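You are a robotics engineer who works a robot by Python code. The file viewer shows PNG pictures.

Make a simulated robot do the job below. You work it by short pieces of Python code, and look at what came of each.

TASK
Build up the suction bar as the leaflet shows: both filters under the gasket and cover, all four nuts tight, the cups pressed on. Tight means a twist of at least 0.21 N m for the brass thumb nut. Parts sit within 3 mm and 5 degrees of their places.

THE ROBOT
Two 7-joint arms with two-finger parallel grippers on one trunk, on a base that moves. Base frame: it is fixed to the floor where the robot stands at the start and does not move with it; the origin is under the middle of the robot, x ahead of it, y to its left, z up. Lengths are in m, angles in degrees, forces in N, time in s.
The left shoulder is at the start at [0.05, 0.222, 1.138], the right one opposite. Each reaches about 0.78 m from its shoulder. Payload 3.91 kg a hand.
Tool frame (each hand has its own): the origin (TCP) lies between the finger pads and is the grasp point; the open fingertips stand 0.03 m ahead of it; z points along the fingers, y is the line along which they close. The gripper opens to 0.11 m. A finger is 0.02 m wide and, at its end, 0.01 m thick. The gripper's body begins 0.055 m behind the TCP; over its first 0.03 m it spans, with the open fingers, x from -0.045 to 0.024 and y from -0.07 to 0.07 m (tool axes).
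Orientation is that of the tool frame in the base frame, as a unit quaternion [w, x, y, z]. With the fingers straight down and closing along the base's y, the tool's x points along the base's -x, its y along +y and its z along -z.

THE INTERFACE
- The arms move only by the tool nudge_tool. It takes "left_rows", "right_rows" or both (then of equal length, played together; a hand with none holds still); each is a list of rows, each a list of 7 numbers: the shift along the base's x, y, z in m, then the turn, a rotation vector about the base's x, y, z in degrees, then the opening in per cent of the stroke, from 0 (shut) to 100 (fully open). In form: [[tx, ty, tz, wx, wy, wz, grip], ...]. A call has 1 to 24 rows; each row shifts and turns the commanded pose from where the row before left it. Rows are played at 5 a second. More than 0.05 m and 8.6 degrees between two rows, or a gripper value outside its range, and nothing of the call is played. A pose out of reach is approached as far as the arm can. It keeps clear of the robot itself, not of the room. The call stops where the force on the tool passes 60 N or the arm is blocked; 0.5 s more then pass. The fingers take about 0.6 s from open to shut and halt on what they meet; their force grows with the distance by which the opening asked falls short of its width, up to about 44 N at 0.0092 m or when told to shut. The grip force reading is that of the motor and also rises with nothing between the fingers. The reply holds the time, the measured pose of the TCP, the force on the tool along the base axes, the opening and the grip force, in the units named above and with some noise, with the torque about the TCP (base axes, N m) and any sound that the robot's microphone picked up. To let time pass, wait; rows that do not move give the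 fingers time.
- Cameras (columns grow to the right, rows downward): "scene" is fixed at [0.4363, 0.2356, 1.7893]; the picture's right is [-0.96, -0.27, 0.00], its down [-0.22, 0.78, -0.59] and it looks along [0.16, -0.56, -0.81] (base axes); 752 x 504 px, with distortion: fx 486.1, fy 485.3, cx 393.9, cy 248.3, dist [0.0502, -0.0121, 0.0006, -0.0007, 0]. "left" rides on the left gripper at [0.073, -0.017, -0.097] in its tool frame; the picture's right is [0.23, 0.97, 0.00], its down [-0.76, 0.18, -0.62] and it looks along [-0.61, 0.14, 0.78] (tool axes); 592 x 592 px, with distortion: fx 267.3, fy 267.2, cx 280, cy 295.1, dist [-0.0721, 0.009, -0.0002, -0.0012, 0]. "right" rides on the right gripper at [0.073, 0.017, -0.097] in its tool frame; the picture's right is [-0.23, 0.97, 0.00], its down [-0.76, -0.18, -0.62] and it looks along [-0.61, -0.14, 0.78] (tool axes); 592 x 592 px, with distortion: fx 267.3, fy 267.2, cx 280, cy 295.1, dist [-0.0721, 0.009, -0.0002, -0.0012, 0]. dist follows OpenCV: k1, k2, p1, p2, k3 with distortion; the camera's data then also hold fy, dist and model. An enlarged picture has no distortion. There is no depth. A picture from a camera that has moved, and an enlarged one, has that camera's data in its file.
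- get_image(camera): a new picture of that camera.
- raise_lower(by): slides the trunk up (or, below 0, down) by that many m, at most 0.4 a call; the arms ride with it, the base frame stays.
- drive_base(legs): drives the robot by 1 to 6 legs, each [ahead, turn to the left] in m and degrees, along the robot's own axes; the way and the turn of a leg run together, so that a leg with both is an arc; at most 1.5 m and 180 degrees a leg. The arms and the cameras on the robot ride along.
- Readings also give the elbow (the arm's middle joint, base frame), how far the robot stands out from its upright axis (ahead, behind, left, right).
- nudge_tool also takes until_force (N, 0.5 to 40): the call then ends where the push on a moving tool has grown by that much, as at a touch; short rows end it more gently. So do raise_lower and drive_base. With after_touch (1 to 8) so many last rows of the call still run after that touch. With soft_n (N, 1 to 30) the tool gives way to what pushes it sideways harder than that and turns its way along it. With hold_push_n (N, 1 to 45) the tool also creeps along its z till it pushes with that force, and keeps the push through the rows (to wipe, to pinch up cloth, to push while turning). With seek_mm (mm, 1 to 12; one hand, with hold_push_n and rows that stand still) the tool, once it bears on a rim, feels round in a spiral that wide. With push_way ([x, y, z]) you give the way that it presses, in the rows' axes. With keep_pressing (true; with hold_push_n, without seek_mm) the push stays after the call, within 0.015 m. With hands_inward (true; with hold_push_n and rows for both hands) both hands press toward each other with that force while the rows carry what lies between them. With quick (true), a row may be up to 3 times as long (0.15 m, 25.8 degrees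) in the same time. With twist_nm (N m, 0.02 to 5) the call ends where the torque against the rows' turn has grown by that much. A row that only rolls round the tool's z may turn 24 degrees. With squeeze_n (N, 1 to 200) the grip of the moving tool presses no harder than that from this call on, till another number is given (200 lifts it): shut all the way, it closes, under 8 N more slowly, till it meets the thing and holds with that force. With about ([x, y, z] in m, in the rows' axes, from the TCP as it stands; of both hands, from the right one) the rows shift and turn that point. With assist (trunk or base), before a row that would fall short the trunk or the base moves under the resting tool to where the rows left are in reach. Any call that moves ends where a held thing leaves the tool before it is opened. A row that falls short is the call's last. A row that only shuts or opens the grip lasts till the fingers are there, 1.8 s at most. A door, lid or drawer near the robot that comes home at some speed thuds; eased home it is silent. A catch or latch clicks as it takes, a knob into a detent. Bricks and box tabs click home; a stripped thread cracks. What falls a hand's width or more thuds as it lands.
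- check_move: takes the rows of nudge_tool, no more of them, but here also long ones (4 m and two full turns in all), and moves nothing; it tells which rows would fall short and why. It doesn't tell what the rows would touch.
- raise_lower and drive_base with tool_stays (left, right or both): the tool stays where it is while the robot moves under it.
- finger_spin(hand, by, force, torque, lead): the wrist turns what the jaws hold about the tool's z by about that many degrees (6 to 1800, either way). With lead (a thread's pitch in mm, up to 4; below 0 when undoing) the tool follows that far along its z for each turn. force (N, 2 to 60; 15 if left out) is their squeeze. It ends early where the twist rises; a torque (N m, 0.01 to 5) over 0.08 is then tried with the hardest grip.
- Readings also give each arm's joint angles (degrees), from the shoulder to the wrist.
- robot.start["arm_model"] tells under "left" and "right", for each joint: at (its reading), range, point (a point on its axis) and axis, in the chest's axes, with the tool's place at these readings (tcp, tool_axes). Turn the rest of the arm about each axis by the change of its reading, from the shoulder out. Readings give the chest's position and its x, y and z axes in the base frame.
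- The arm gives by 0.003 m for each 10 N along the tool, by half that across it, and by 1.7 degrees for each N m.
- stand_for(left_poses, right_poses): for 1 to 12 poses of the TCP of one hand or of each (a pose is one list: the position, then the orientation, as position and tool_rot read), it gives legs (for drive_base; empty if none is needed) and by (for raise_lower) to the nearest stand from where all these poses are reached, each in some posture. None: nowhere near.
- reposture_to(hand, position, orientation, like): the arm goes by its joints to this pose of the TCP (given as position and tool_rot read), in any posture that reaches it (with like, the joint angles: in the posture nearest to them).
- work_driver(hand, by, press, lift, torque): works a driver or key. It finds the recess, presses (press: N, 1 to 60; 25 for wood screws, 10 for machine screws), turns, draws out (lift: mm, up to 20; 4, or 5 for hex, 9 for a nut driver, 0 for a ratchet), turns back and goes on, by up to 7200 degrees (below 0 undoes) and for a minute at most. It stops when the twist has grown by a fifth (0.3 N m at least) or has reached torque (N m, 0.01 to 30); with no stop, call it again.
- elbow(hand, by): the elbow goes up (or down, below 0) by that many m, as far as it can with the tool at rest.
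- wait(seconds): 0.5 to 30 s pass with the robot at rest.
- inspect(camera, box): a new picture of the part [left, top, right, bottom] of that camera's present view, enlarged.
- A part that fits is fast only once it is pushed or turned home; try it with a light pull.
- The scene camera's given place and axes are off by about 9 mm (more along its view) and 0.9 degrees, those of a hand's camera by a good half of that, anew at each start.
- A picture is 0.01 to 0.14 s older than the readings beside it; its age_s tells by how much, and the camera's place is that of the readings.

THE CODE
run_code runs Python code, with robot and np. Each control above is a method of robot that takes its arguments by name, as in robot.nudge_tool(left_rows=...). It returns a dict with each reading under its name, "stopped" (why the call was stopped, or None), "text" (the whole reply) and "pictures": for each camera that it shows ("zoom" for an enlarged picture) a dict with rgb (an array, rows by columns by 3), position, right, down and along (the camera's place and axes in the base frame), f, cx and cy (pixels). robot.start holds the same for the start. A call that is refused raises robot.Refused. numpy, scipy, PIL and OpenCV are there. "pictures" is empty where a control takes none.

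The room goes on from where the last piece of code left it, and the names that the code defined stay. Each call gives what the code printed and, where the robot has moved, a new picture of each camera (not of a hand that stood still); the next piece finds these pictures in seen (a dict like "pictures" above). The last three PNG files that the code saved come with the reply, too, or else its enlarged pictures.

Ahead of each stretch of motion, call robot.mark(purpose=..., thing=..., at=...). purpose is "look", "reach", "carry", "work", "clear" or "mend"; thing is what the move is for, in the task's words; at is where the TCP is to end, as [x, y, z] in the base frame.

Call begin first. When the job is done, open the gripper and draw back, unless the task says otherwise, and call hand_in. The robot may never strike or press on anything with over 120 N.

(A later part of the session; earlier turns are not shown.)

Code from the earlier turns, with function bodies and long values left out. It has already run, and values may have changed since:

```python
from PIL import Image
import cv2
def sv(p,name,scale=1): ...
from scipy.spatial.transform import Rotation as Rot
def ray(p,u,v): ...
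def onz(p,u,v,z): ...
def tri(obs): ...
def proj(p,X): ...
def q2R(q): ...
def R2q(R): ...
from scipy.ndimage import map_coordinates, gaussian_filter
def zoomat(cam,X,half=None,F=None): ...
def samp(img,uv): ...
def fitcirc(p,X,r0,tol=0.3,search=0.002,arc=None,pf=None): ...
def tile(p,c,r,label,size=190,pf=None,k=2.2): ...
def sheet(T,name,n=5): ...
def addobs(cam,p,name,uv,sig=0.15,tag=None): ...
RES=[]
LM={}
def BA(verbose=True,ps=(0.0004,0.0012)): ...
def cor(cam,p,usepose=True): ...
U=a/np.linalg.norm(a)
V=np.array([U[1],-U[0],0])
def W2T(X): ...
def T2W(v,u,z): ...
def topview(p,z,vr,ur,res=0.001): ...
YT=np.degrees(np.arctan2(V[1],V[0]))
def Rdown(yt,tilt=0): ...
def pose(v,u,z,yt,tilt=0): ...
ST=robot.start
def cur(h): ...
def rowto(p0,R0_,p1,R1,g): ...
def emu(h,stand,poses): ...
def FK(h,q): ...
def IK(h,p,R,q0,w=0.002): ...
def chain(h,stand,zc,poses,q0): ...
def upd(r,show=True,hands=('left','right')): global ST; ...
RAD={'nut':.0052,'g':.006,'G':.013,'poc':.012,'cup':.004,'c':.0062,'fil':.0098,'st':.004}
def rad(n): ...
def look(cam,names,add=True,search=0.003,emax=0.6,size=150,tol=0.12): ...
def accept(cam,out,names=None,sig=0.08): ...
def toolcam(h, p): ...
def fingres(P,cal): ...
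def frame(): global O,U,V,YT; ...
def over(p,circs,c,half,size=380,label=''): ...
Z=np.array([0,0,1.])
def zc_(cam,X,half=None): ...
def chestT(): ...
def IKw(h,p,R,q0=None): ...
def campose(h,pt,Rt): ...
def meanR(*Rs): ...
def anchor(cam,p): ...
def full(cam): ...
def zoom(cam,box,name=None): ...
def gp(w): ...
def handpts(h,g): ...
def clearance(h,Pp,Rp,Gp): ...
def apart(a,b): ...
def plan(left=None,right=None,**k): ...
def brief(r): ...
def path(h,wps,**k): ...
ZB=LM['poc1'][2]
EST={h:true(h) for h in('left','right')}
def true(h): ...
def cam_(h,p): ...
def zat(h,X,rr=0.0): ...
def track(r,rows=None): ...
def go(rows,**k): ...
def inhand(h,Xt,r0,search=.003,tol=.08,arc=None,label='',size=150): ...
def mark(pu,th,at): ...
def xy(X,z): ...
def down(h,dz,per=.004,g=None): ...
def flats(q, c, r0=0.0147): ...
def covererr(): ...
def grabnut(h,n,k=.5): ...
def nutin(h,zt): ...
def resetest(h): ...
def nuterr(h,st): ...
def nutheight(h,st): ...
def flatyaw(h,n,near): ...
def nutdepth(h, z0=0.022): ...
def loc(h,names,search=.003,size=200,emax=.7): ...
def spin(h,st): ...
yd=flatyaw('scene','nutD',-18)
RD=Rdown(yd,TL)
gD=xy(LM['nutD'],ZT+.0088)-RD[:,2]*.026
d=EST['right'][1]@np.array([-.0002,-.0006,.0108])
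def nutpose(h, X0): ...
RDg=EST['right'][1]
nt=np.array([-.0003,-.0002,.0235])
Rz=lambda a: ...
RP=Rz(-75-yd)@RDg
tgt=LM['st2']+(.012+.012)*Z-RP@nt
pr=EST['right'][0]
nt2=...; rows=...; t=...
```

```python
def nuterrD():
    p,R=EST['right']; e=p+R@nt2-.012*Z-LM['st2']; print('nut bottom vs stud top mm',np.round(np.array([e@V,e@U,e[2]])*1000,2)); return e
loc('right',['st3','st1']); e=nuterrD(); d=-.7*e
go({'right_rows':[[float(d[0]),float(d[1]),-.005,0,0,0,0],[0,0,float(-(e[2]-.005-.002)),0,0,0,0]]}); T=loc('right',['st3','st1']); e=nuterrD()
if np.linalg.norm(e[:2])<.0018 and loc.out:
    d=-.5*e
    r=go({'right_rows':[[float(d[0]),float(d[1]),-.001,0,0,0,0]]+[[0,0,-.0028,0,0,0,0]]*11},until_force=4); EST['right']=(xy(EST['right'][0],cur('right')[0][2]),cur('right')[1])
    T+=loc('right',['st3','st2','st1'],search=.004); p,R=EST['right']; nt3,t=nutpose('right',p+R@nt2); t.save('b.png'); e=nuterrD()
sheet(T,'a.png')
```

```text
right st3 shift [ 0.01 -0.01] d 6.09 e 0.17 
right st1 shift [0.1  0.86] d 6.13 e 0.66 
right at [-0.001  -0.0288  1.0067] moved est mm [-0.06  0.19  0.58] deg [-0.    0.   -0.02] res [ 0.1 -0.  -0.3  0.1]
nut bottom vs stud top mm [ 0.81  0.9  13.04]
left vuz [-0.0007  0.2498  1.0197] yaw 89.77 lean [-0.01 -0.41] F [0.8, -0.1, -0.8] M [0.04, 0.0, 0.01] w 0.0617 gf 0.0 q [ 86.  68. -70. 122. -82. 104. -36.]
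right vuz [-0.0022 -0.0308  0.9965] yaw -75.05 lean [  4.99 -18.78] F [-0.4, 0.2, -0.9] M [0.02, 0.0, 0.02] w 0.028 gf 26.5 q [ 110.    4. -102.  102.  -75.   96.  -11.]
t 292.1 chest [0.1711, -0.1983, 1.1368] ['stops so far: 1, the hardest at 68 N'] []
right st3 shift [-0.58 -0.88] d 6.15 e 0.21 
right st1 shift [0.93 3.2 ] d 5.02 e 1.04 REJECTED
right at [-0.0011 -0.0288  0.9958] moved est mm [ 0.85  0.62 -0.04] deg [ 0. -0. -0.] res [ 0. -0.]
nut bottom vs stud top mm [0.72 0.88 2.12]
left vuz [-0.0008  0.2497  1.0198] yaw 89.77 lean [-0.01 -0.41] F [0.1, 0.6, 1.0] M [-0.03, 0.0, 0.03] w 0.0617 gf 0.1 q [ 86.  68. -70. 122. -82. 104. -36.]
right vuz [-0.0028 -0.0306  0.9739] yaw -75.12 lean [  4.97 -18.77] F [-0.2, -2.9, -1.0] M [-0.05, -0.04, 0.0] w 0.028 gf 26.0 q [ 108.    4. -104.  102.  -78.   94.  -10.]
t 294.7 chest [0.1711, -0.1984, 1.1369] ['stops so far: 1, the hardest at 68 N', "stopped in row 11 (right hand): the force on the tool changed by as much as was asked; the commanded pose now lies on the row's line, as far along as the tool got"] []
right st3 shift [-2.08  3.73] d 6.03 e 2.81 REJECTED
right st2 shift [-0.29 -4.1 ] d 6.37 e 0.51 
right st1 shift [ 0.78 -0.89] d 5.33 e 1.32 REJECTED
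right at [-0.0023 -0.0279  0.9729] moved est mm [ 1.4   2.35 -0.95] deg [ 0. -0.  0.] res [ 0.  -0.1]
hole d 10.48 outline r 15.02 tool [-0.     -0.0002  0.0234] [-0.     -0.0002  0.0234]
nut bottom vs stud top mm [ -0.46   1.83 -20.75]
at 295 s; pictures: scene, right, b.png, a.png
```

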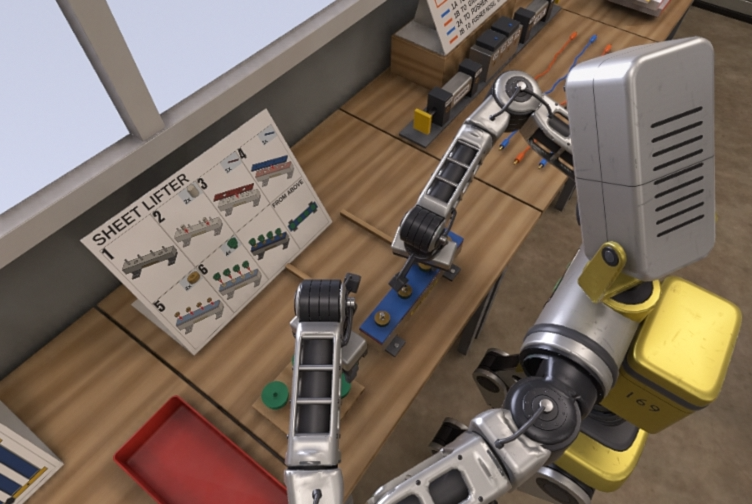

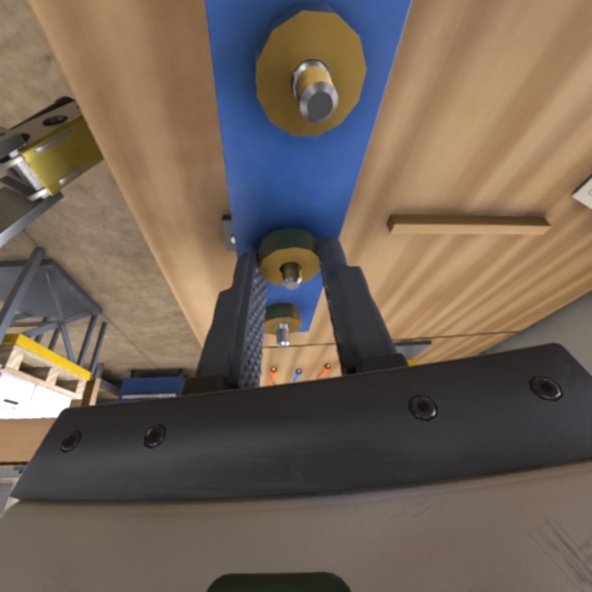

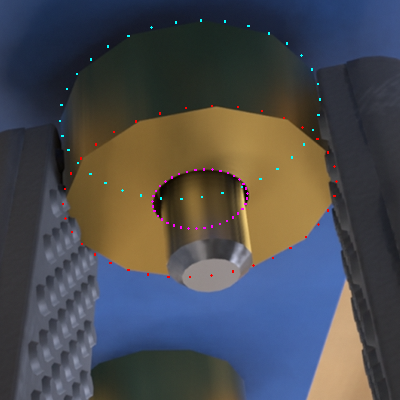

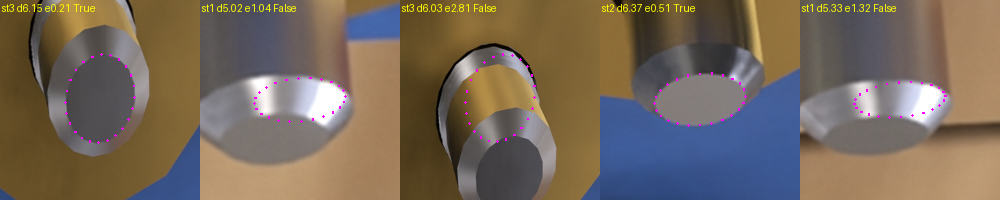

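```python
loc('right',['st3','st2','st1'],search=.003); nuterrD()
tg=xy(LM['st2'],.9712)
mark('reach','nut',tg)
rows=plan(right=[(tg,Rdown(-75),None)],astep=7,step=.01)
for a in rows['right_rows']: a[6]=gp(.039)
rows['right_rows'].insert(0,[0,0,0,0,0,0,gp(.039)])
go(rows); T=loc('right',['st3','st2','st1'],search=.003); sheet(T,'a.png'); print('off',W2T(EST['right'][0])-W2T(tg))
t,dz,ph=nutheight('right','st2'); t.save('b.png')
```

```text
right st3 shift [0.  1.1] d 6.23 e 0.27 
right st2 shift [ 0.   -0.02] d 6.29 e 0.51 
right st1 shift [1.17 4.08] d 5.22 e 1.28 REJECTED
right at [-0.0021 -0.0294  0.9719] moved est mm [-0.29 -1.48 -1.01] deg [ 0. -0.  0.] res [-0.   0.1  0.  -0.2]
nut bottom vs stud top mm [ -0.23   0.34 -21.76]
right rows 5 clear [-19. -19. -19. -19. -19. -18.]
hands apart min 55.0
every row is in reach
left vuz [-0.0007  0.2496  1.0197] yaw 89.77 lean [-0.01 -0.41] F [-0.3, -0.5, 0.0] M [0.03, -0.02, 0.03] w 0.0617 gf 0.0 q [ 86.  68. -70. 122. -82. 104. -36.]
right vuz [-0.0009 -0.0393  0.9719] yaw -74.97 lean [ 0.1  -0.31] F [0.4, 0.0, -0.5] M [0.0, 0.02, -0.04] w 0.0389 gf 0.1 q [104.  18. -99. 110. -80.  82. -14.]
t 296.4 chest [0.1711, -0.1985, 1.1368] ['stops so far: 1, the hardest at 68 N'] []
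right st3 shift [ 0.12 -0.4 ] d 6.16 e 0.22 
right st2 shift [0.24 0.07] d 6.14 e 0.45 
right st1 shift [0.31 1.12] d 6.08 e 0.64 
right at [-0.0005 -0.0375  0.9721] moved est mm [-0.13  0.45  0.77] deg [-0.05  0.02 -0.06] res [ 0.3  0.2 -0.3 -1.2 -0.4  1.2]
off [-0.0005  0.      0.0009]
st2 nut top below stud top mm 11.0 corner phase 28.5
at 296 s; pictures: scene, right, a.png, b.png
```

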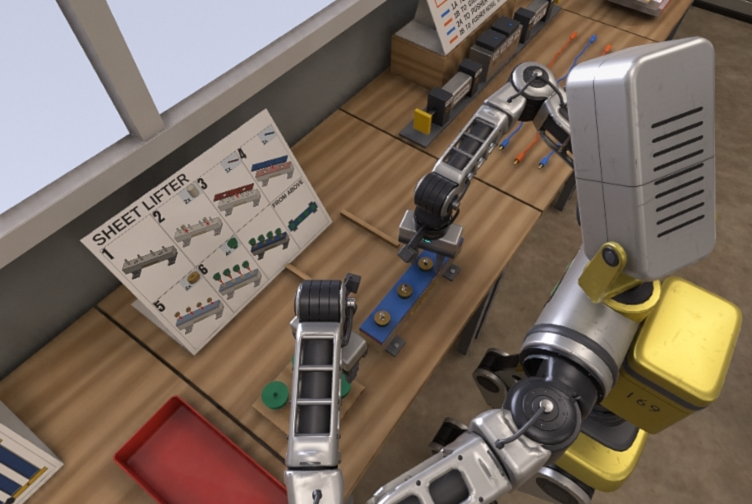

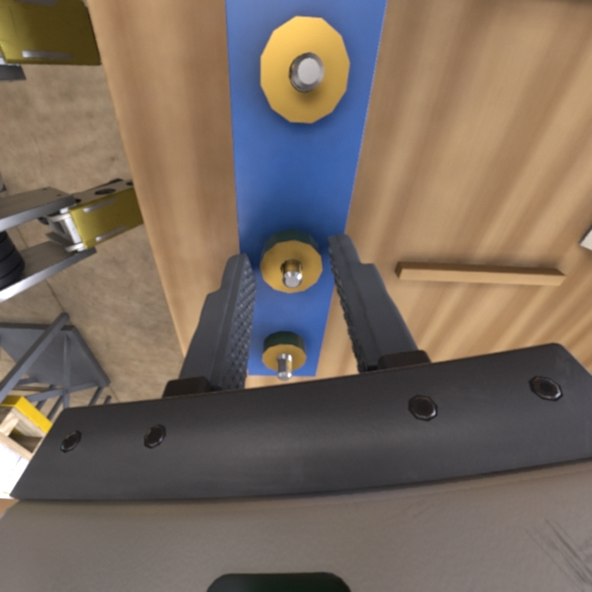

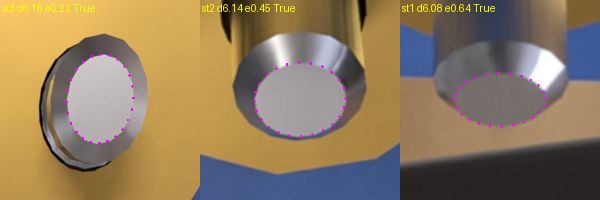

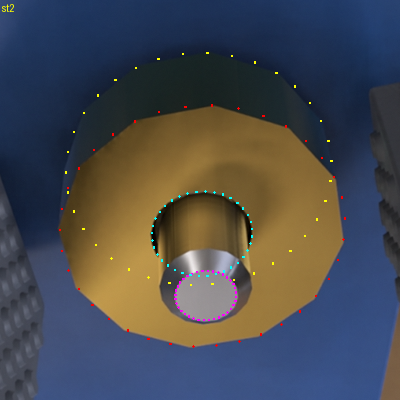

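```python
mark('work','nut',xy(LM['st2'],ZB+.047))
spin('right','st2'); print(W2T(ST['right_elbow']))
# cup shape from the pictures at hand
T=loc('left',['cup1','cup2','cup4'],search=.004)
TT=[]
for cam,q,n,c,r,e in RES:
    if cam=='left' and n in('cup1','cup4'):
        s=LM[n]; qc=cor('left',q); TT.append(over(qc,[(s+.004*Z,.024),(s-.008*Z,.022),(s-.018*Z,.021),(s-.036*Z,.01)],s-.015*Z,.036,size=500,label='4,-8,-18,-36'))
sheet(TT,'a.png')
```

```text
left vuz [-0.0007  0.2498  1.0197] yaw 89.77 lean [-0.01 -0.41] F [-0.5, -0.8, -0.3] M [-0.03, -0.01, -0.02] w 0.0617 gf 0.1 q [ 86.  68. -70. 122. -82. 104. -36.]
right vuz [-0.0011 -0.0372  0.9674] yaw -30.84 lean [ 0.68 -0.07] F [-0.1, 0.8, 0.8] M [0.01, -0.03, 0.02] w 0.0441 gf 0.1 q [102.  18. -98. 111. -82.  82. -58.]
t 354.9 chest [0.1712, -0.1983, 1.1368] ['stops so far: 1, the hardest at 68 N', 'fingers rolled: 1153.0', 'strokes: 10', 'stopped: the twist at the wrist rose to the torque asked for'] ['left_mean force: [0.02, -0.19, 0.11]', 'right_mean force: [-0.21, -0.02, -0.3]']
right st2 shift [ 0.6  -0.93] d 6.22 e 0.2 
right at [-0.0016 -0.0363  0.9672] moved est mm [-0.18  0.96 -0.18] deg [0. 0. 0.] res [ 0. -0.]
st2 nut top below stud top mm 15.2 corner phase 16.5
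[-0.0176 -0.3241  1.1918]
left cup1 shift [-0.85  0.47] d 7.89 e 0.06 
left cup2 shift [-1.09  0.3 ] d 7.89 e 0.09 
left cup4 shift [-1.2   0.49] d 7.85 e 0.09 
left at [0.0002 0.2497 1.0192] moved est mm [ 0.93 -0.53 -0.49] deg [ 0.    0.01 -0.03] res [ 0.4 -0.4 -0.1  0.3 -0.4  0.1]
at 355 s; pictures: scene, right, b.png, a.png
```

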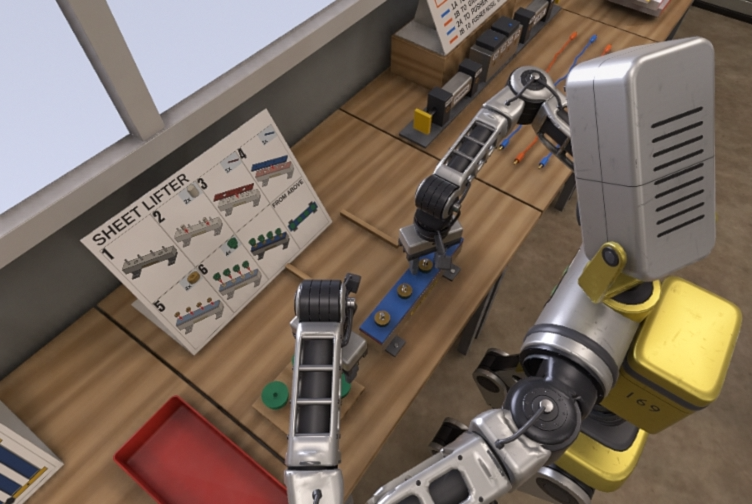

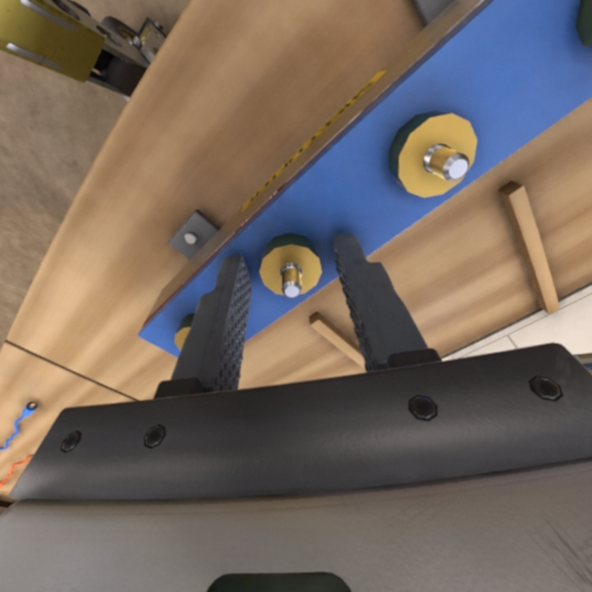

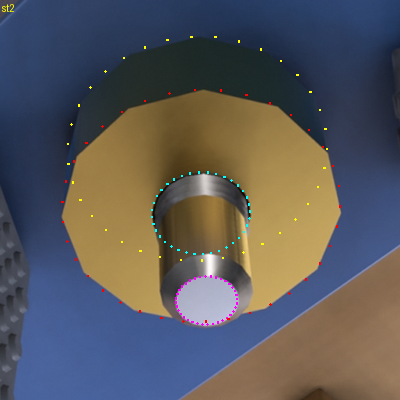

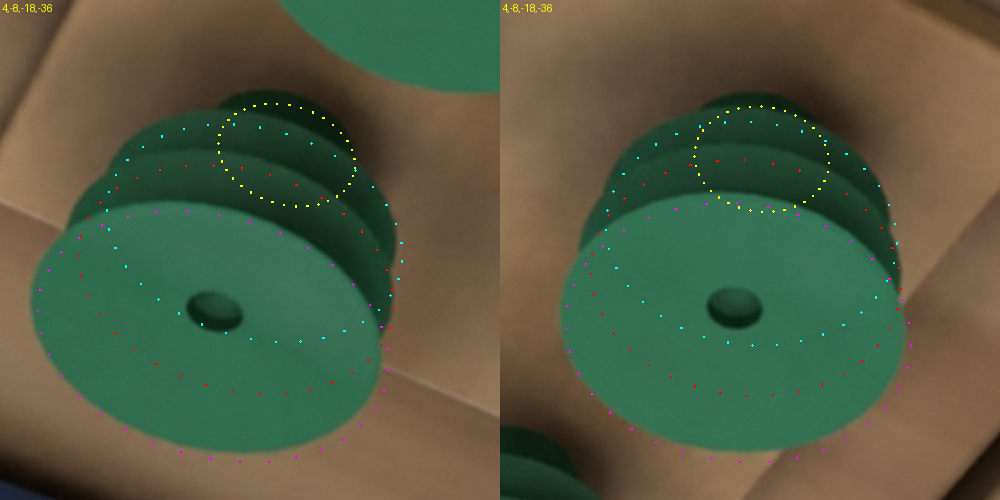

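```python
CZ=LM['cup2'][2]+.005; print(CZ)
pr=EST['right'][0]
rows=plan(right=[(xy(pr,1.025),None,None),(T2W(.06,-.39,1.04),Rdown(-30),gp(.07))],left=[(xy(LM['cup2'],.98),Rdown(90),None),(xy(LM['cup2'],.94),None,gp(.059))],step=.034)
if plan.ok:
    mark('reach','cup',xy(LM['cup2'],CZ)); go(rows); T=loc('left',['cup1','cup2','cup4'],search=.003); print(W2T(LM['cup2']))
    if 'cup2' in loc.out and np.linalg.norm((EST['left'][0]-LM['cup2'])[:2])<.003:
        p=EST['left'][0]; tg=xy(.3*p+.7*LM['cup2'],CZ)
        rows=plan(left=[(xy(tg,.93),Rdown(90),None),(tg,None,None)],step=.014); go(rows); T+=loc('left',['cup1','cup2','cup4'],search=.003)
    sheet(T,'a.png',6)
```

```text
0.8987469481979133
left rows 14 clear [89. 87. 81. 75. 69. 62. 56. 50. 43. 37. 30. 24. 18. 13. 10.]
right rows 14 clear [-23.  -9.  16.  34.  37.  39.  70.  72. 154. 155. 156. 158. 159. 160. 161.]
hands apart min 107.0
every row is in reach
left vuz [-0.0007  0.2519  0.938 ] yaw 89.71 lean [0.04 0.25] F [-0.4, -0.4, -0.2] M [0.04, 0.0, 0.01] w 0.059 gf 0.1 q [ 76.  70. -76. 124. -94.  94. -37.]
right vuz [ 0.0596 -0.3921  1.0413] yaw -30.08 lean [ 0.34 -0.03] F [0.1, -0.4, 0.5] M [0.01, 0.0, 0.02] w 0.069 gf 0.1 q [ 107.   72.  -93.  103.  -82.  101. -118.]
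t 358.3 chest [0.1712, -0.1982, 1.1371] ['stops so far: 1, the hardest at 68 N'] []
left cup1 shift [0.32 0.56] d 7.9 e 0.09 
left cup2 shift [0.14 0.53] d 7.91 e 0.1 
left cup4 shift [0.19 0.58] d 7.85 e 0.11 
left at [-0.0003  0.2503  0.9394] moved est mm [-0.32 -0.32 -0.23] deg [ 0.01  0.01 -0.  ] res [ 0.2 -0.2 -0.2 -0.1  0.1  0.3]
[-0.      0.2503  0.8937]
left rows 5 clear [  9.   5.  -5. -17. -26. -31.]
hands apart min 454.0
every row is in reach
left vuz [-0.0014  0.2502  0.8991] yaw 90.19 lean [ 0.03 -0.16] F [0.9, 0.5, -0.9] M [-0.01, 0.01, -0.05] w 0.059 gf 0.1 q [ 71.  70. -78. 124. -99.  88. -37.]
right vuz [ 0.0597 -0.3917  1.0414] yaw -30.08 lean [ 0.46 -0.04] F [0.0, 0.2, 0.0] M [0.05, 0.06, 0.0] w 0.069 gf 0.1 q [ 107.   72.  -93.  103.  -82.  101. -118.]
t 359.6 chest [0.1712, -0.1983, 1.1371] ['stops so far: 1, the hardest at 68 N'] []
left cup1 shift [0.49 0.69] d 7.92 e 0.1 
left cup2 shift [0.31 0.55] d 7.91 e 0.12 
left cup4 shift [ 2.34 -1.72] d 7.0 e 1.43 REJECTED
left at [-0.0007  0.2499  0.8986] moved est mm [-0.47 -0.3  -0.2 ] deg [ 0.01  0.02 -0.02] res [ 0.1 -0.4 -0.1  0.4]
at 360 s; pictures: scene, right, left, a.png
```

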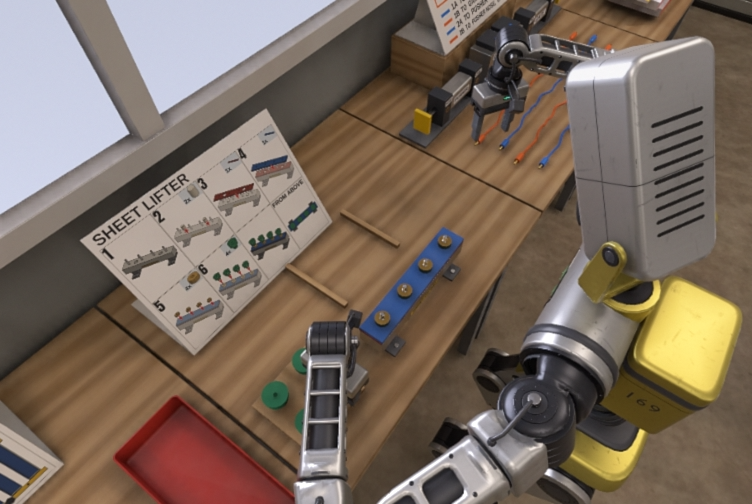

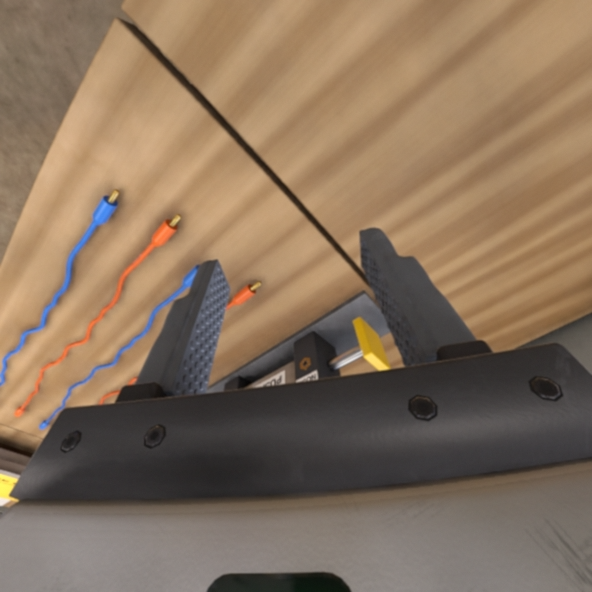

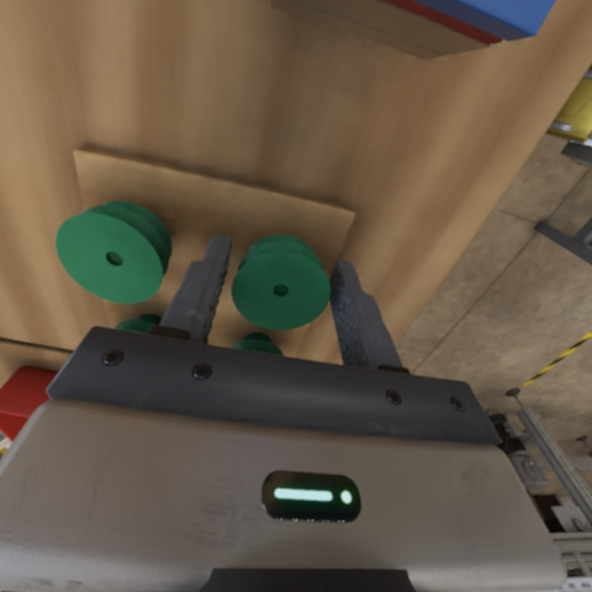

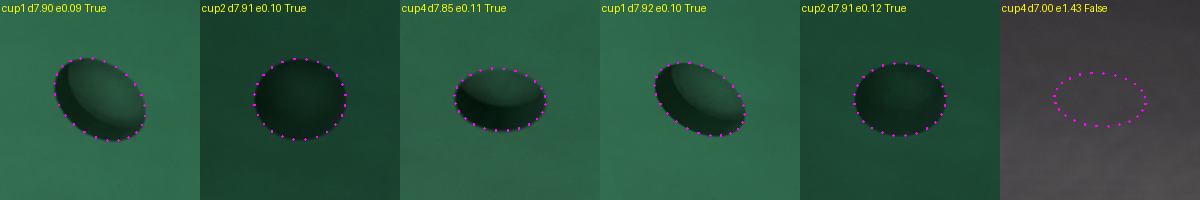

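```python
def cuppic(ct,label=''):
    p,R=EST['left']; c=p+R@ct; q=cam_('left',zat('left',c-.008*Z,.036))
    return over(q,[(c,.004),(c+.004*Z,.024),(c-.008*Z,.022),(c-.018*Z,.021),(c-.036*Z,.01)],c-.008*Z,.036,size=400,label=label)
c0=inhand('left',[0,0,.005],.004); t0=cuppic(c0[0],'before')
go({'left_rows':[[0,0,0,0,0,0,0]]},squeeze_n=30)
c1_=inhand('left',[0,0,.005],.004); t1=cuppic(c1_[0],'gripped')
mark('carry','cup',xy(LM['st1'],.99))
r=go({'left_rows':[[0,0,.005,0,0,0,0]]*4},until_force=15)
c2_=inhand('left',[0,0,.005],.004); t2=cuppic(c2_[0],'lifted'); sheet([t0,t1,t2],'a.png')
```

```text
left  tool mm [-0.55 -0.67  5.  ] d 7.91 e 0.14
left vuz [-0.0013  0.2507  0.899 ] yaw 90.19 lean [ 0.03 -0.16] F [0.0, -0.9, 0.0] M [-0.01, 0.02, 0.0] w 0.0459 gf 28.7 q [ 71.  70. -78. 124. -99.  88. -37.]
right vuz [ 0.0597 -0.3917  1.0414] yaw -30.08 lean [ 0.46 -0.04] F [0.9, -0.1, -0.7] M [0.04, -0.01, 0.0] w 0.069 gf 0.1 q [ 107.   72.  -93.  103.  -82.  101. -118.]
t 360.4 chest [0.1712, -0.1983, 1.1371] ['stops so far: 1, the hardest at 68 N'] ['left_mean force: [0.09, -0.07, -0.08]', 'right_mean force: [0.0, -0.25, -0.06]']
left  tool mm [-0.21  0.23  5.  ] d 7.91 e 0.12
left vuz [-0.0008  0.2518  0.9172] yaw 90.19 lean [ 0.03 -0.16] F [-0.1, 0.2, 0.2] M [-0.01, 0.02, -0.02] w 0.0454 gf 28.8 q [ 73.  70. -77. 124. -96.  90. -38.]
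right vuz [ 0.0596 -0.3918  1.0414] yaw -30.08 lean [ 0.46 -0.04] F [-0.1, -0.2, -0.9] M [-0.01, -0.02, 0.01] w 0.069 gf 0.1 q [ 107.   72.  -93.  103.  -82.  101. -118.]
t 361.6 chest [0.1711, -0.1983, 1.1371] ['stops so far: 1, the hardest at 68 N'] []
left  tool mm [-0.21  0.24  5.  ] d 7.91 e 0.11
at 362 s; pictures: scene, left, a.png
```

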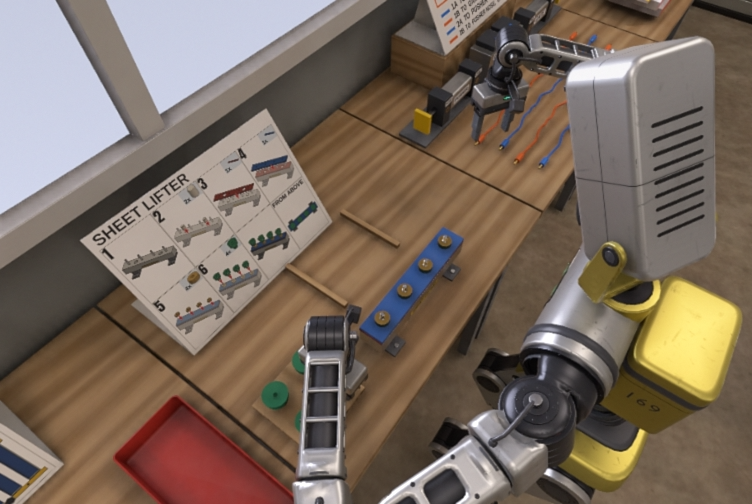

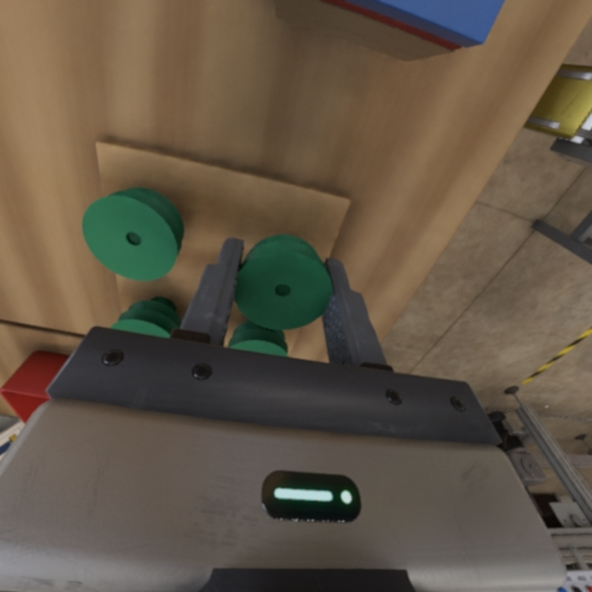

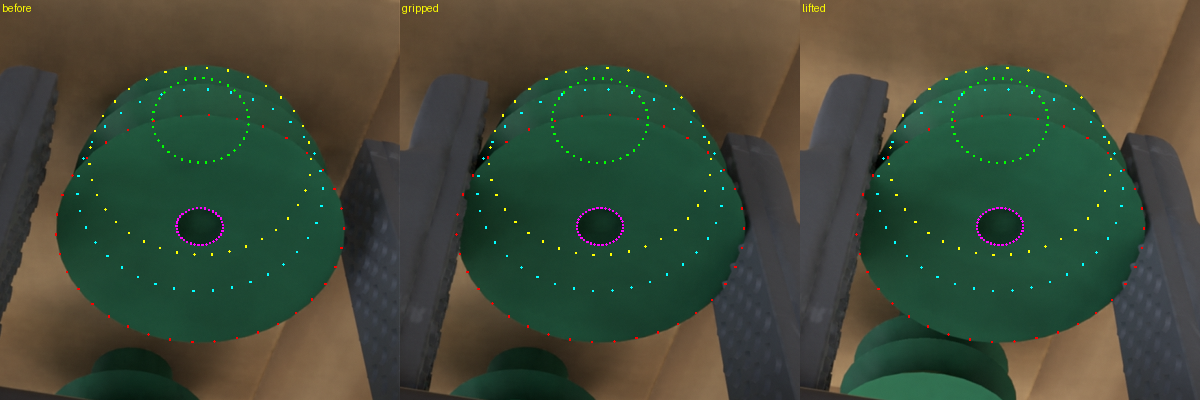

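```python
CUP=c2_[0]
def cuperr(st):
    p,R=EST['left']; e=p+R@(CUP+[0,0,.036])-LM[st]; print('cup bottom vs stud top mm',np.round(np.array([e@V,e@U,e[2]])*1000,2)); return e
R=Rdown(90); tgt=LM['st1']-R@xy(CUP,0); pl=EST['left'][0]
rows=plan(left=[(xy(pl,.99),None,None),(xy(pl,1.045)-.06*U,R,None),(xy(tgt,1.055),R,None),(xy(tgt,1.041),None,None)],step=.033)
if plan.ok:
    go(rows); T=loc('left',['st1','st2'],search=.004); a=inhand('left',CUP,.004,size=200); e=cuperr('st1'); sheet(T+[a[2]],'a.png'); z=zoom('scene',[240,330,380,460],'b.png')
```

```text
left rows 16 clear [-12.   1.  28.  58.  82. 154. 166.  87.  58.  59.  60.  61.  62.  63.  64.  61.  51.]
hands apart min 88.0
every row is in reach
left vuz [ 0.001  -0.1133  1.0429] yaw 90.19 lean [ 0.09 -0.07] F [-0.2, -0.5, -0.8] M [0.0, 0.03, -0.02] w 0.0454 gf 28.4 q [100.  -1. -83.  90. -80.  97.   1.]
right vuz [ 0.0597 -0.3917  1.0414] yaw -30.08 lean [ 0.45 -0.15] F [-0.4, 0.4, 0.2] M [-0.02, -0.02, 0.04] w 0.069 gf 0.0 q [ 108.   72.  -93.  103.  -82.  101. -118.]
t 365.2 chest [0.1712, -0.1983, 1.1369] ['stops so far: 1, the hardest at 68 N'] []
left st1 shift [-0.92  0.04] d 6.18 e 0.14 
left st2 shift [3.06 1.65] d 5.34 e 1.92 REJECTED
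left at [ 0.0013 -0.1129  1.0414] moved est mm [ 0.85 -0.34 -0.03] deg [-0. -0. -0.] res [-0. -0.]
left  tool mm [-0.19  0.24  5.  ] d 7.91 e 0.11
cup bottom vs stud top mm [ 1.13 -0.19 40.66]
at 365 s; pictures: scene, left, a.png, b.png
```

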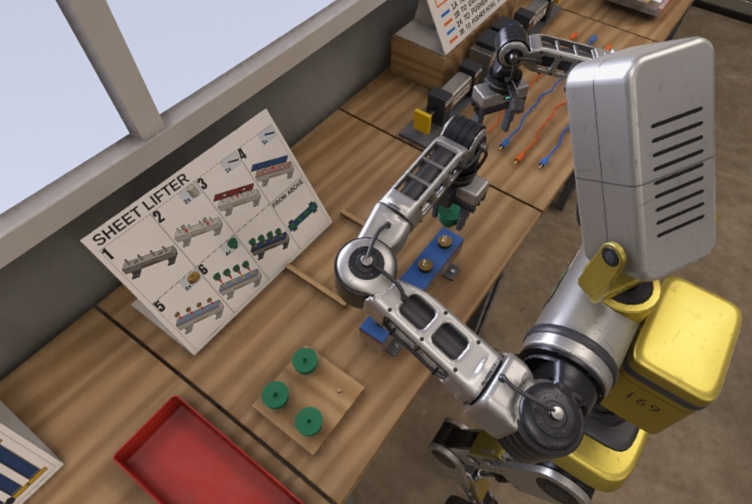

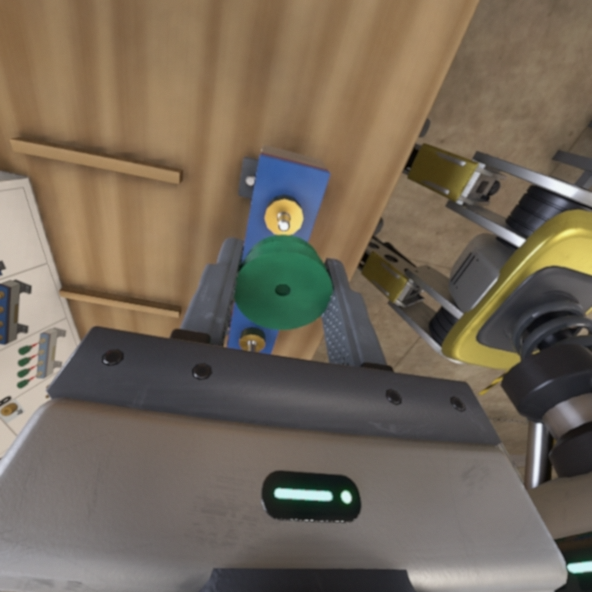

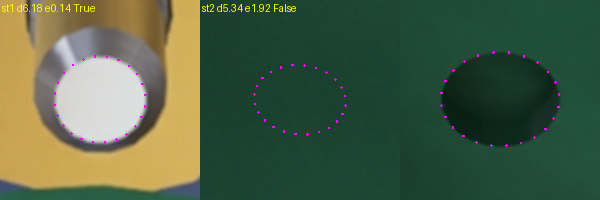

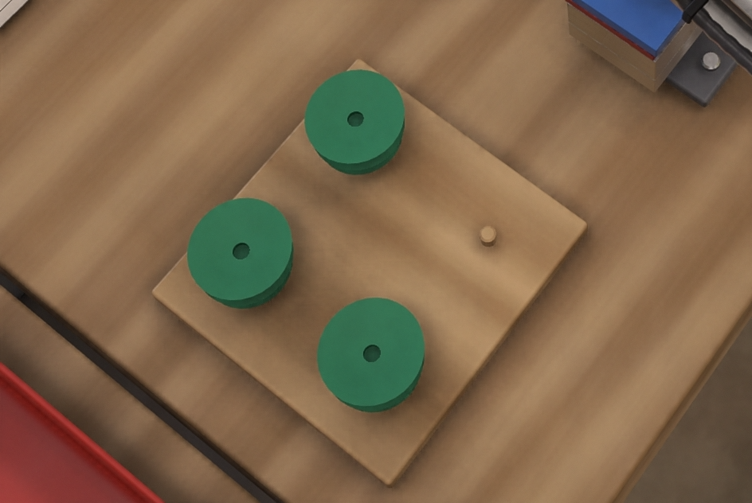

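```python
F=cam_('left',full('left')); X=onz(F,249.5,181,.858); q=cam_('left',zat('left',X)); c,r,e_=fitcirc(q,X,.004,tol=.25,search=.003); print(W2T(c),r,e_); T=[tile(q,c,r,'screw',size=200)]
# plan-view patch of the cover's end, for tracking
def patch(h,X,half=.03,res=.0001):
    q=cam_(h,zat(h,X,half*1.25)); a=np.arange(-half,half,res); P=X+a[:,None,None]*V+a[None,:,None]*U
    uv=proj(q,P.reshape(-1,3)).reshape(len(a),len(a),2).astype(np.float32); return cv2.remap(q['rgb'],uv[...,0],uv[...,1],cv2.INTER_LINEAR)
XC=T2W(0,-.15,ZB+.0128)
def coverend():
    im=patch('left',XC,.036).astype(float); b=((im[...,2]-im[...,0])>30); a=np.arange(-.036,.036,.0001)
    cols=slice(400,480); m=b[:,cols].mean(1)>.5; v0,v1=a[m].min(),a[m].max()
    prof=im[200:520].mean(0); g=np.linalg.norm(prof[4:]-prof[:-4],axis=1); k=300+g[300:420].argmax()+2
    print('cover end: v',round(v0*1000,2),round(v1*1000,2),'u',round(a[k]*1000,2)); return np.array([(v0+v1)/2,a[k]]),Image.fromarray(im.astype(np.uint8)).resize((400,400))
LM['sc1']=c; RAD['sc']=r
ce0,i0=coverend()
p=EST['left'][0]; rows=plan(left=[(p-xy(.7*e,.01),Rdown(90),None),(p-xy(.7*e,e[2]-.004),None,None)],step=.013)
go(rows); T+=loc('left',['sc1','st2']); e=cuperr('st1'); ce1,i1=coverend(); sheet(T,'a.png'); sheet([i0,i1],'b.png')
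```

```text
[ 0.0343 -0.1093  0.858 ] 0.004021568699752416 0.12807113056422775
cover end: v -26.5 27.0 u -1.6
left rows 5 clear [52. 47. 39. 28. 19. 15.]
hands apart min 88.0
every row is in reach
left vuz [ 0.0007 -0.1126  1.0073] yaw 89.77 lean [ 0.03 -0.16] F [-0.8, 0.1, -0.4] M [0.0, -0.01, -0.01] w 0.0454 gf 28.1 q [ 97.  -0. -86.  92. -83.  94.   2.]
right vuz [ 0.0596 -0.3918  1.0414] yaw -30.08 lean [ 0.46 -0.04] F [0.4, -0.1, -0.8] M [0.0, 0.0, 0.01] w 0.069 gf 0.0 q [ 108.   72.  -93.  103.  -82.  101. -118.]
t 366.5 chest [0.1712, -0.1983, 1.1369] ['stops so far: 1, the hardest at 68 N'] []
left sc1 shift [-1.2   0.14] d 8.03 e 0.15 
left st2 shift [-1.1  -0.59] d 6.07 e 0.41 
left at [ 0.0017 -0.1131  1.0061] moved est mm [ 1.   -0.74  0.85] deg [-0.    0.01 -0.01] res [ 0.2 -0.2 -0.2  0.3]
cup bottom vs stud top mm [ 1.52 -0.46  5.38]
cover end: v -26.5 27.2 u -1.9
at 367 s; pictures: scene, left, a.png, b.png
```

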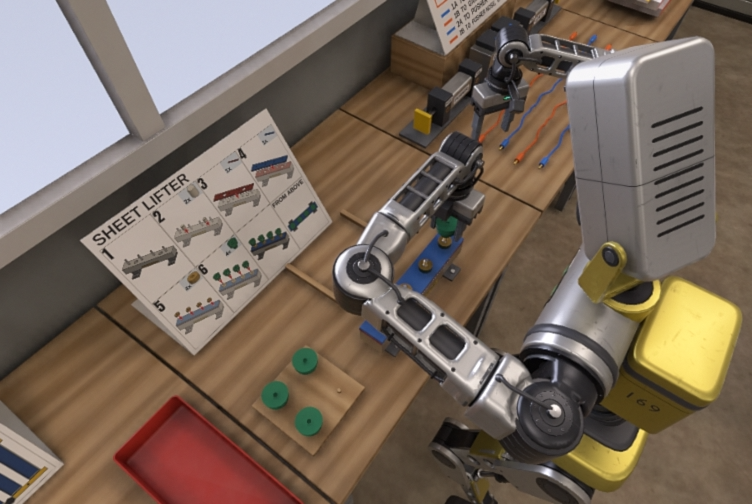

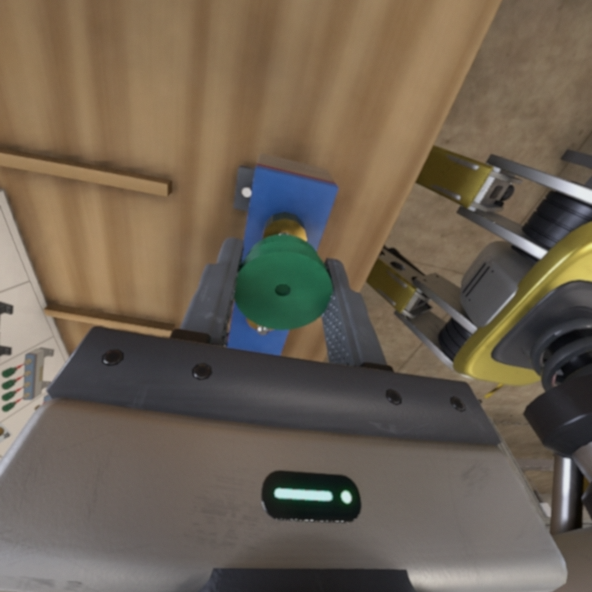

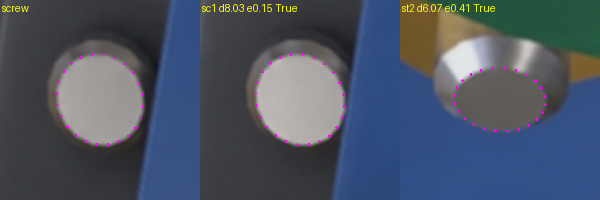

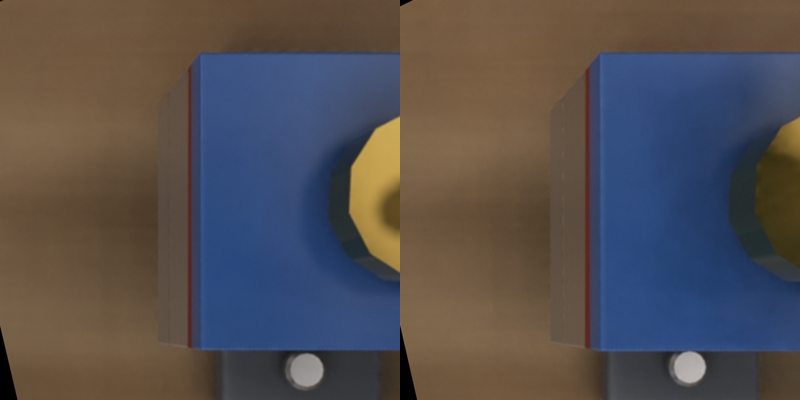

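```python
d=-.8*e
r=go({'left_rows':[[float(d[0]),float(d[1]),-.002,0,0,0,0]]+[[0,0,-.002,0,0,0,0]]*9},until_force=5); EST['left']=(xy(EST['left'][0],cur('left')[0][2]-.0005),cur('left')[1])
T=loc('left',['sc1','st2']); e=cuperr('st1'); a=inhand('left',CUP,.004,size=200); sheet(T+[a[2]],'a.png')
def sidepic(st):
    q=cam_('scene',zat('scene',LM[st])); return over(q,[(LM[st]-.0152*Z,.015)],LM[st]+.005*Z,.045,size=400)
sheet([cuppic(a[0]),sidepic('st1')],'b.png')
```

```text
left vuz [-0.0003 -0.1125  0.99  ] yaw 89.77 lean [ 0.06 -0.32] F [2.4, -0.7, -1.9] M [-0.05, 0.02, 0.0] w 0.0454 gf 28.5 q [ 95.   0. -87.  93. -85.  92.   2.]
right vuz [ 0.0598 -0.3917  1.0413] yaw -30.08 lean [ 0.45 -0.15] F [0.0, 0.3, 0.2] M [-0.01, 0.0, -0.04] w 0.069 gf 0.0 q [ 108.   72.  -93.  103.  -82.  101. -118.]
t 369.0 chest [0.1714, -0.1983, 1.1369] ['heard: snap', 'stops so far: 1, the hardest at 68 N', "stopped in row 10 (left hand): the force on the tool changed by as much as was asked; the commanded pose now lies on the row's line, as far along as the tool got"] []
left sc1 shift [-0.3  -0.37] d 7.98 e 0.89 REJECTED
left st2 shift [-0.57  0.01] d 6.15 e 0.49 
left at [ 0.0003 -0.1125  0.9895] moved est mm [ 0.53 -0.19 -0.02] deg [-0. -0. -0.] res [-0. -0.]
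cup bottom vs stud top mm [  0.11  -0.05 -11.21]
left  tool mm [-0.19  0.23  5.  ] d 7.9 e 0.12
at 369 s; pictures: scene, left, a.png, b.png
```

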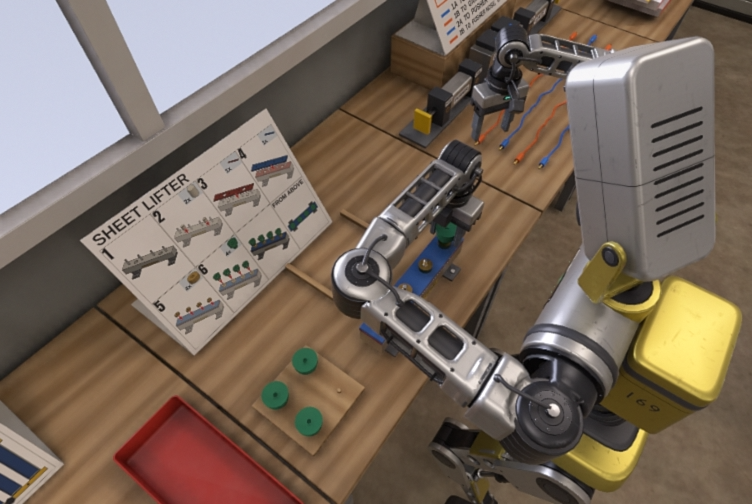

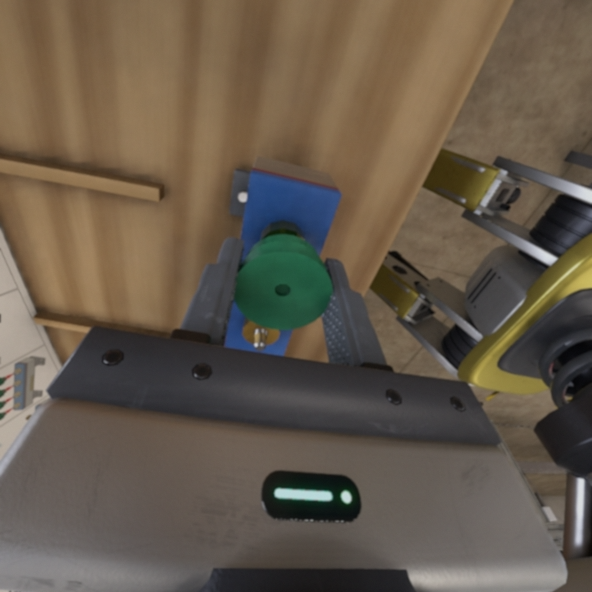

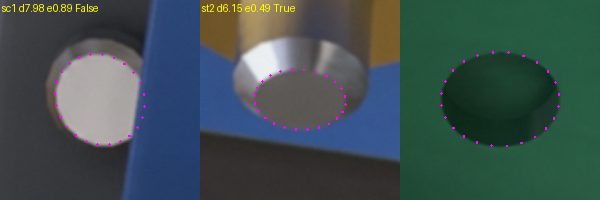

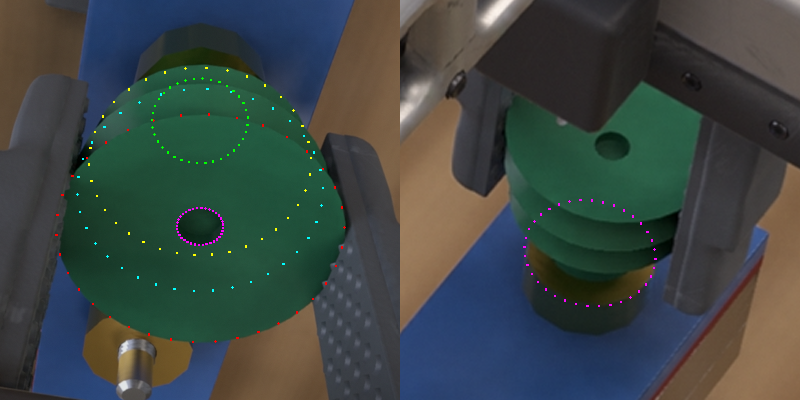

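```python
mark('work','cup',xy(LM['st1'],.989))
still=[0,0,0,0,0,0,0]
r=go({'left_rows':[[0,0,-.0015,0,0,0,0]]*4},until_force=22); resetest('left'); loc('left',['st2']); cuperr('st1'); inhand('left',CUP,.004)
fz=ST['left_contact_force'][2]; up=(fz+4)*.0003+.0003; print('up',up)
r=go({'left_rows':[[0,0,up/2,0,0,0,0]]*2+[still]*2}); resetest('left'); T=loc('left',['st2']); cuperr('st1'); a=inhand('left',CUP,.004)
sheet([cuppic(a[0]),sidepic('st1')],'b.png')
```

```text
left vuz [-0.0004 -0.1125  0.99  ] yaw 89.77 lean [ 0.12 -0.23] F [2.7, 1.8, 10.2] M [0.05, -0.03, -0.02] w 0.0454 gf 27.8 q [ 95.   0. -87.  93. -85.  92.   2.]
right vuz [ 0.0583 -0.3914  1.0412] yaw -30.08 lean [ 0.56 -0.16] F [-0.4, 0.3, -1.1] M [-0.02, -0.01, 0.01] w 0.069 gf 0.1 q [ 107.   72.  -93.  103.  -82.  101. -118.]
t 370.1 chest [0.1709, -0.1978, 1.1371] ['stops so far: 1, the hardest at 68 N'] []
left st2 shift [-0.7   0.88] d 6.19 e 0.44 
left at [ 0.0003 -0.1131  0.9898] moved est mm [ 0.41 -0.82 -0.21] deg [-0.  0. -0.] res [-0. -0.]
cup bottom vs stud top mm [  0.13  -0.55 -10.9 ]
left  tool mm [-0.19  0.23  5.  ] d 7.9 e 0.13
up 0.004559999999999999
left vuz [-0.0004 -0.1125  0.99  ] yaw 89.77 lean [ 0.12 -0.23] F [2.9, -2.3, 1.6] M [-0.02, 0.04, 0.01] w 0.0454 gf 27.9 q [ 95.   0. -87.  93. -85.  92.   2.]
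right vuz [ 0.06   -0.3926  1.0407] yaw -30.08 lean [ 0.45 -0.15] F [0.0, 1.3, 0.6] M [0.0, 0.01, 0.0] w 0.069 gf 0.1 q [ 108.   72.  -93.  103.  -82.  101. -118.]
t 370.9 chest [0.1714, -0.1984, 1.1368] ['stops so far: 1, the hardest at 68 N'] ['left_mean force: [3.47, -1.34, 1.27]', 'right_mean force: [-0.25, -0.14, 0.34]']
left st2 shift [-0.67  0.9 ] d 6.18 e 0.44 
left at [ 0.0002 -0.1131  0.9898] moved est mm [ 0.38 -0.82 -0.21] deg [-0.  0. -0.] res [-0. -0.]
cup bottom vs stud top mm [  0.1   -0.57 -10.9 ]
left  tool mm [-0.19  0.22  5.  ] d 7.91 e 0.14
at 371 s; pictures: scene, b.png
```

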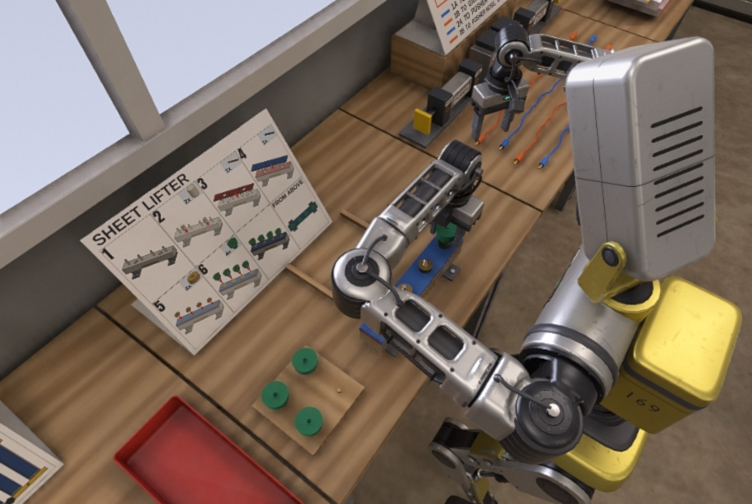

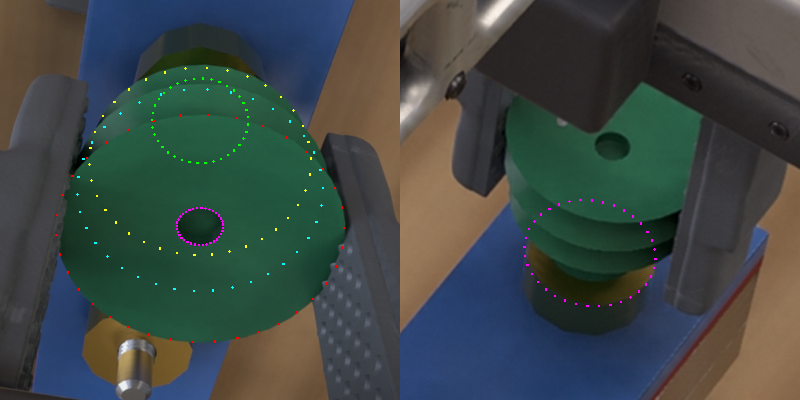

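```python
r=go({'left_rows':[[0,0,.0013,0,0,0,0]]*2+[still]*2}); resetest('left'); T=loc('left',['st2']); e=cuperr('st1'); a=inhand('left',CUP,.004); sheet(T+[a[2].resize((200,200))],'a.png')
```

```text
left vuz [-0.0004 -0.1125  0.99  ] yaw 89.77 lean [ 0.12 -0.23] F [2.9, -1.6, -4.5] M [-0.05, -0.07, -0.01] w 0.0454 gf 27.9 q [ 95.   0. -87.  93. -85.  92.   2.]
right vuz [ 0.0603 -0.3926  1.0407] yaw -30.08 lean [ 0.45 -0.15] F [-0.1, -0.8, 0.6] M [-0.02, 0.01, -0.02] w 0.069 gf 0.1 q [ 108.   72.  -93.  103.  -82.  101. -118.]
t 371.8 chest [0.1716, -0.1986, 1.1368] ['stops so far: 1, the hardest at 68 N'] ['left_mean force: [2.68, -1.11, -4.49]', 'right_mean force: [0.16, -0.17, -0.01]']
left st2 shift [-0.69  0.86] d 6.18 e 0.51 
left at [ 0.0003 -0.1131  0.9898] moved est mm [ 0.41 -0.8  -0.2 ] deg [-0.  0. -0.] res [-0. -0.]
cup bottom vs stud top mm [  0.12  -0.54 -10.89]
left  tool mm [-0.2   0.22  5.  ] d 7.9 e 0.13
at 372 s; pictures: scene, a.png
```

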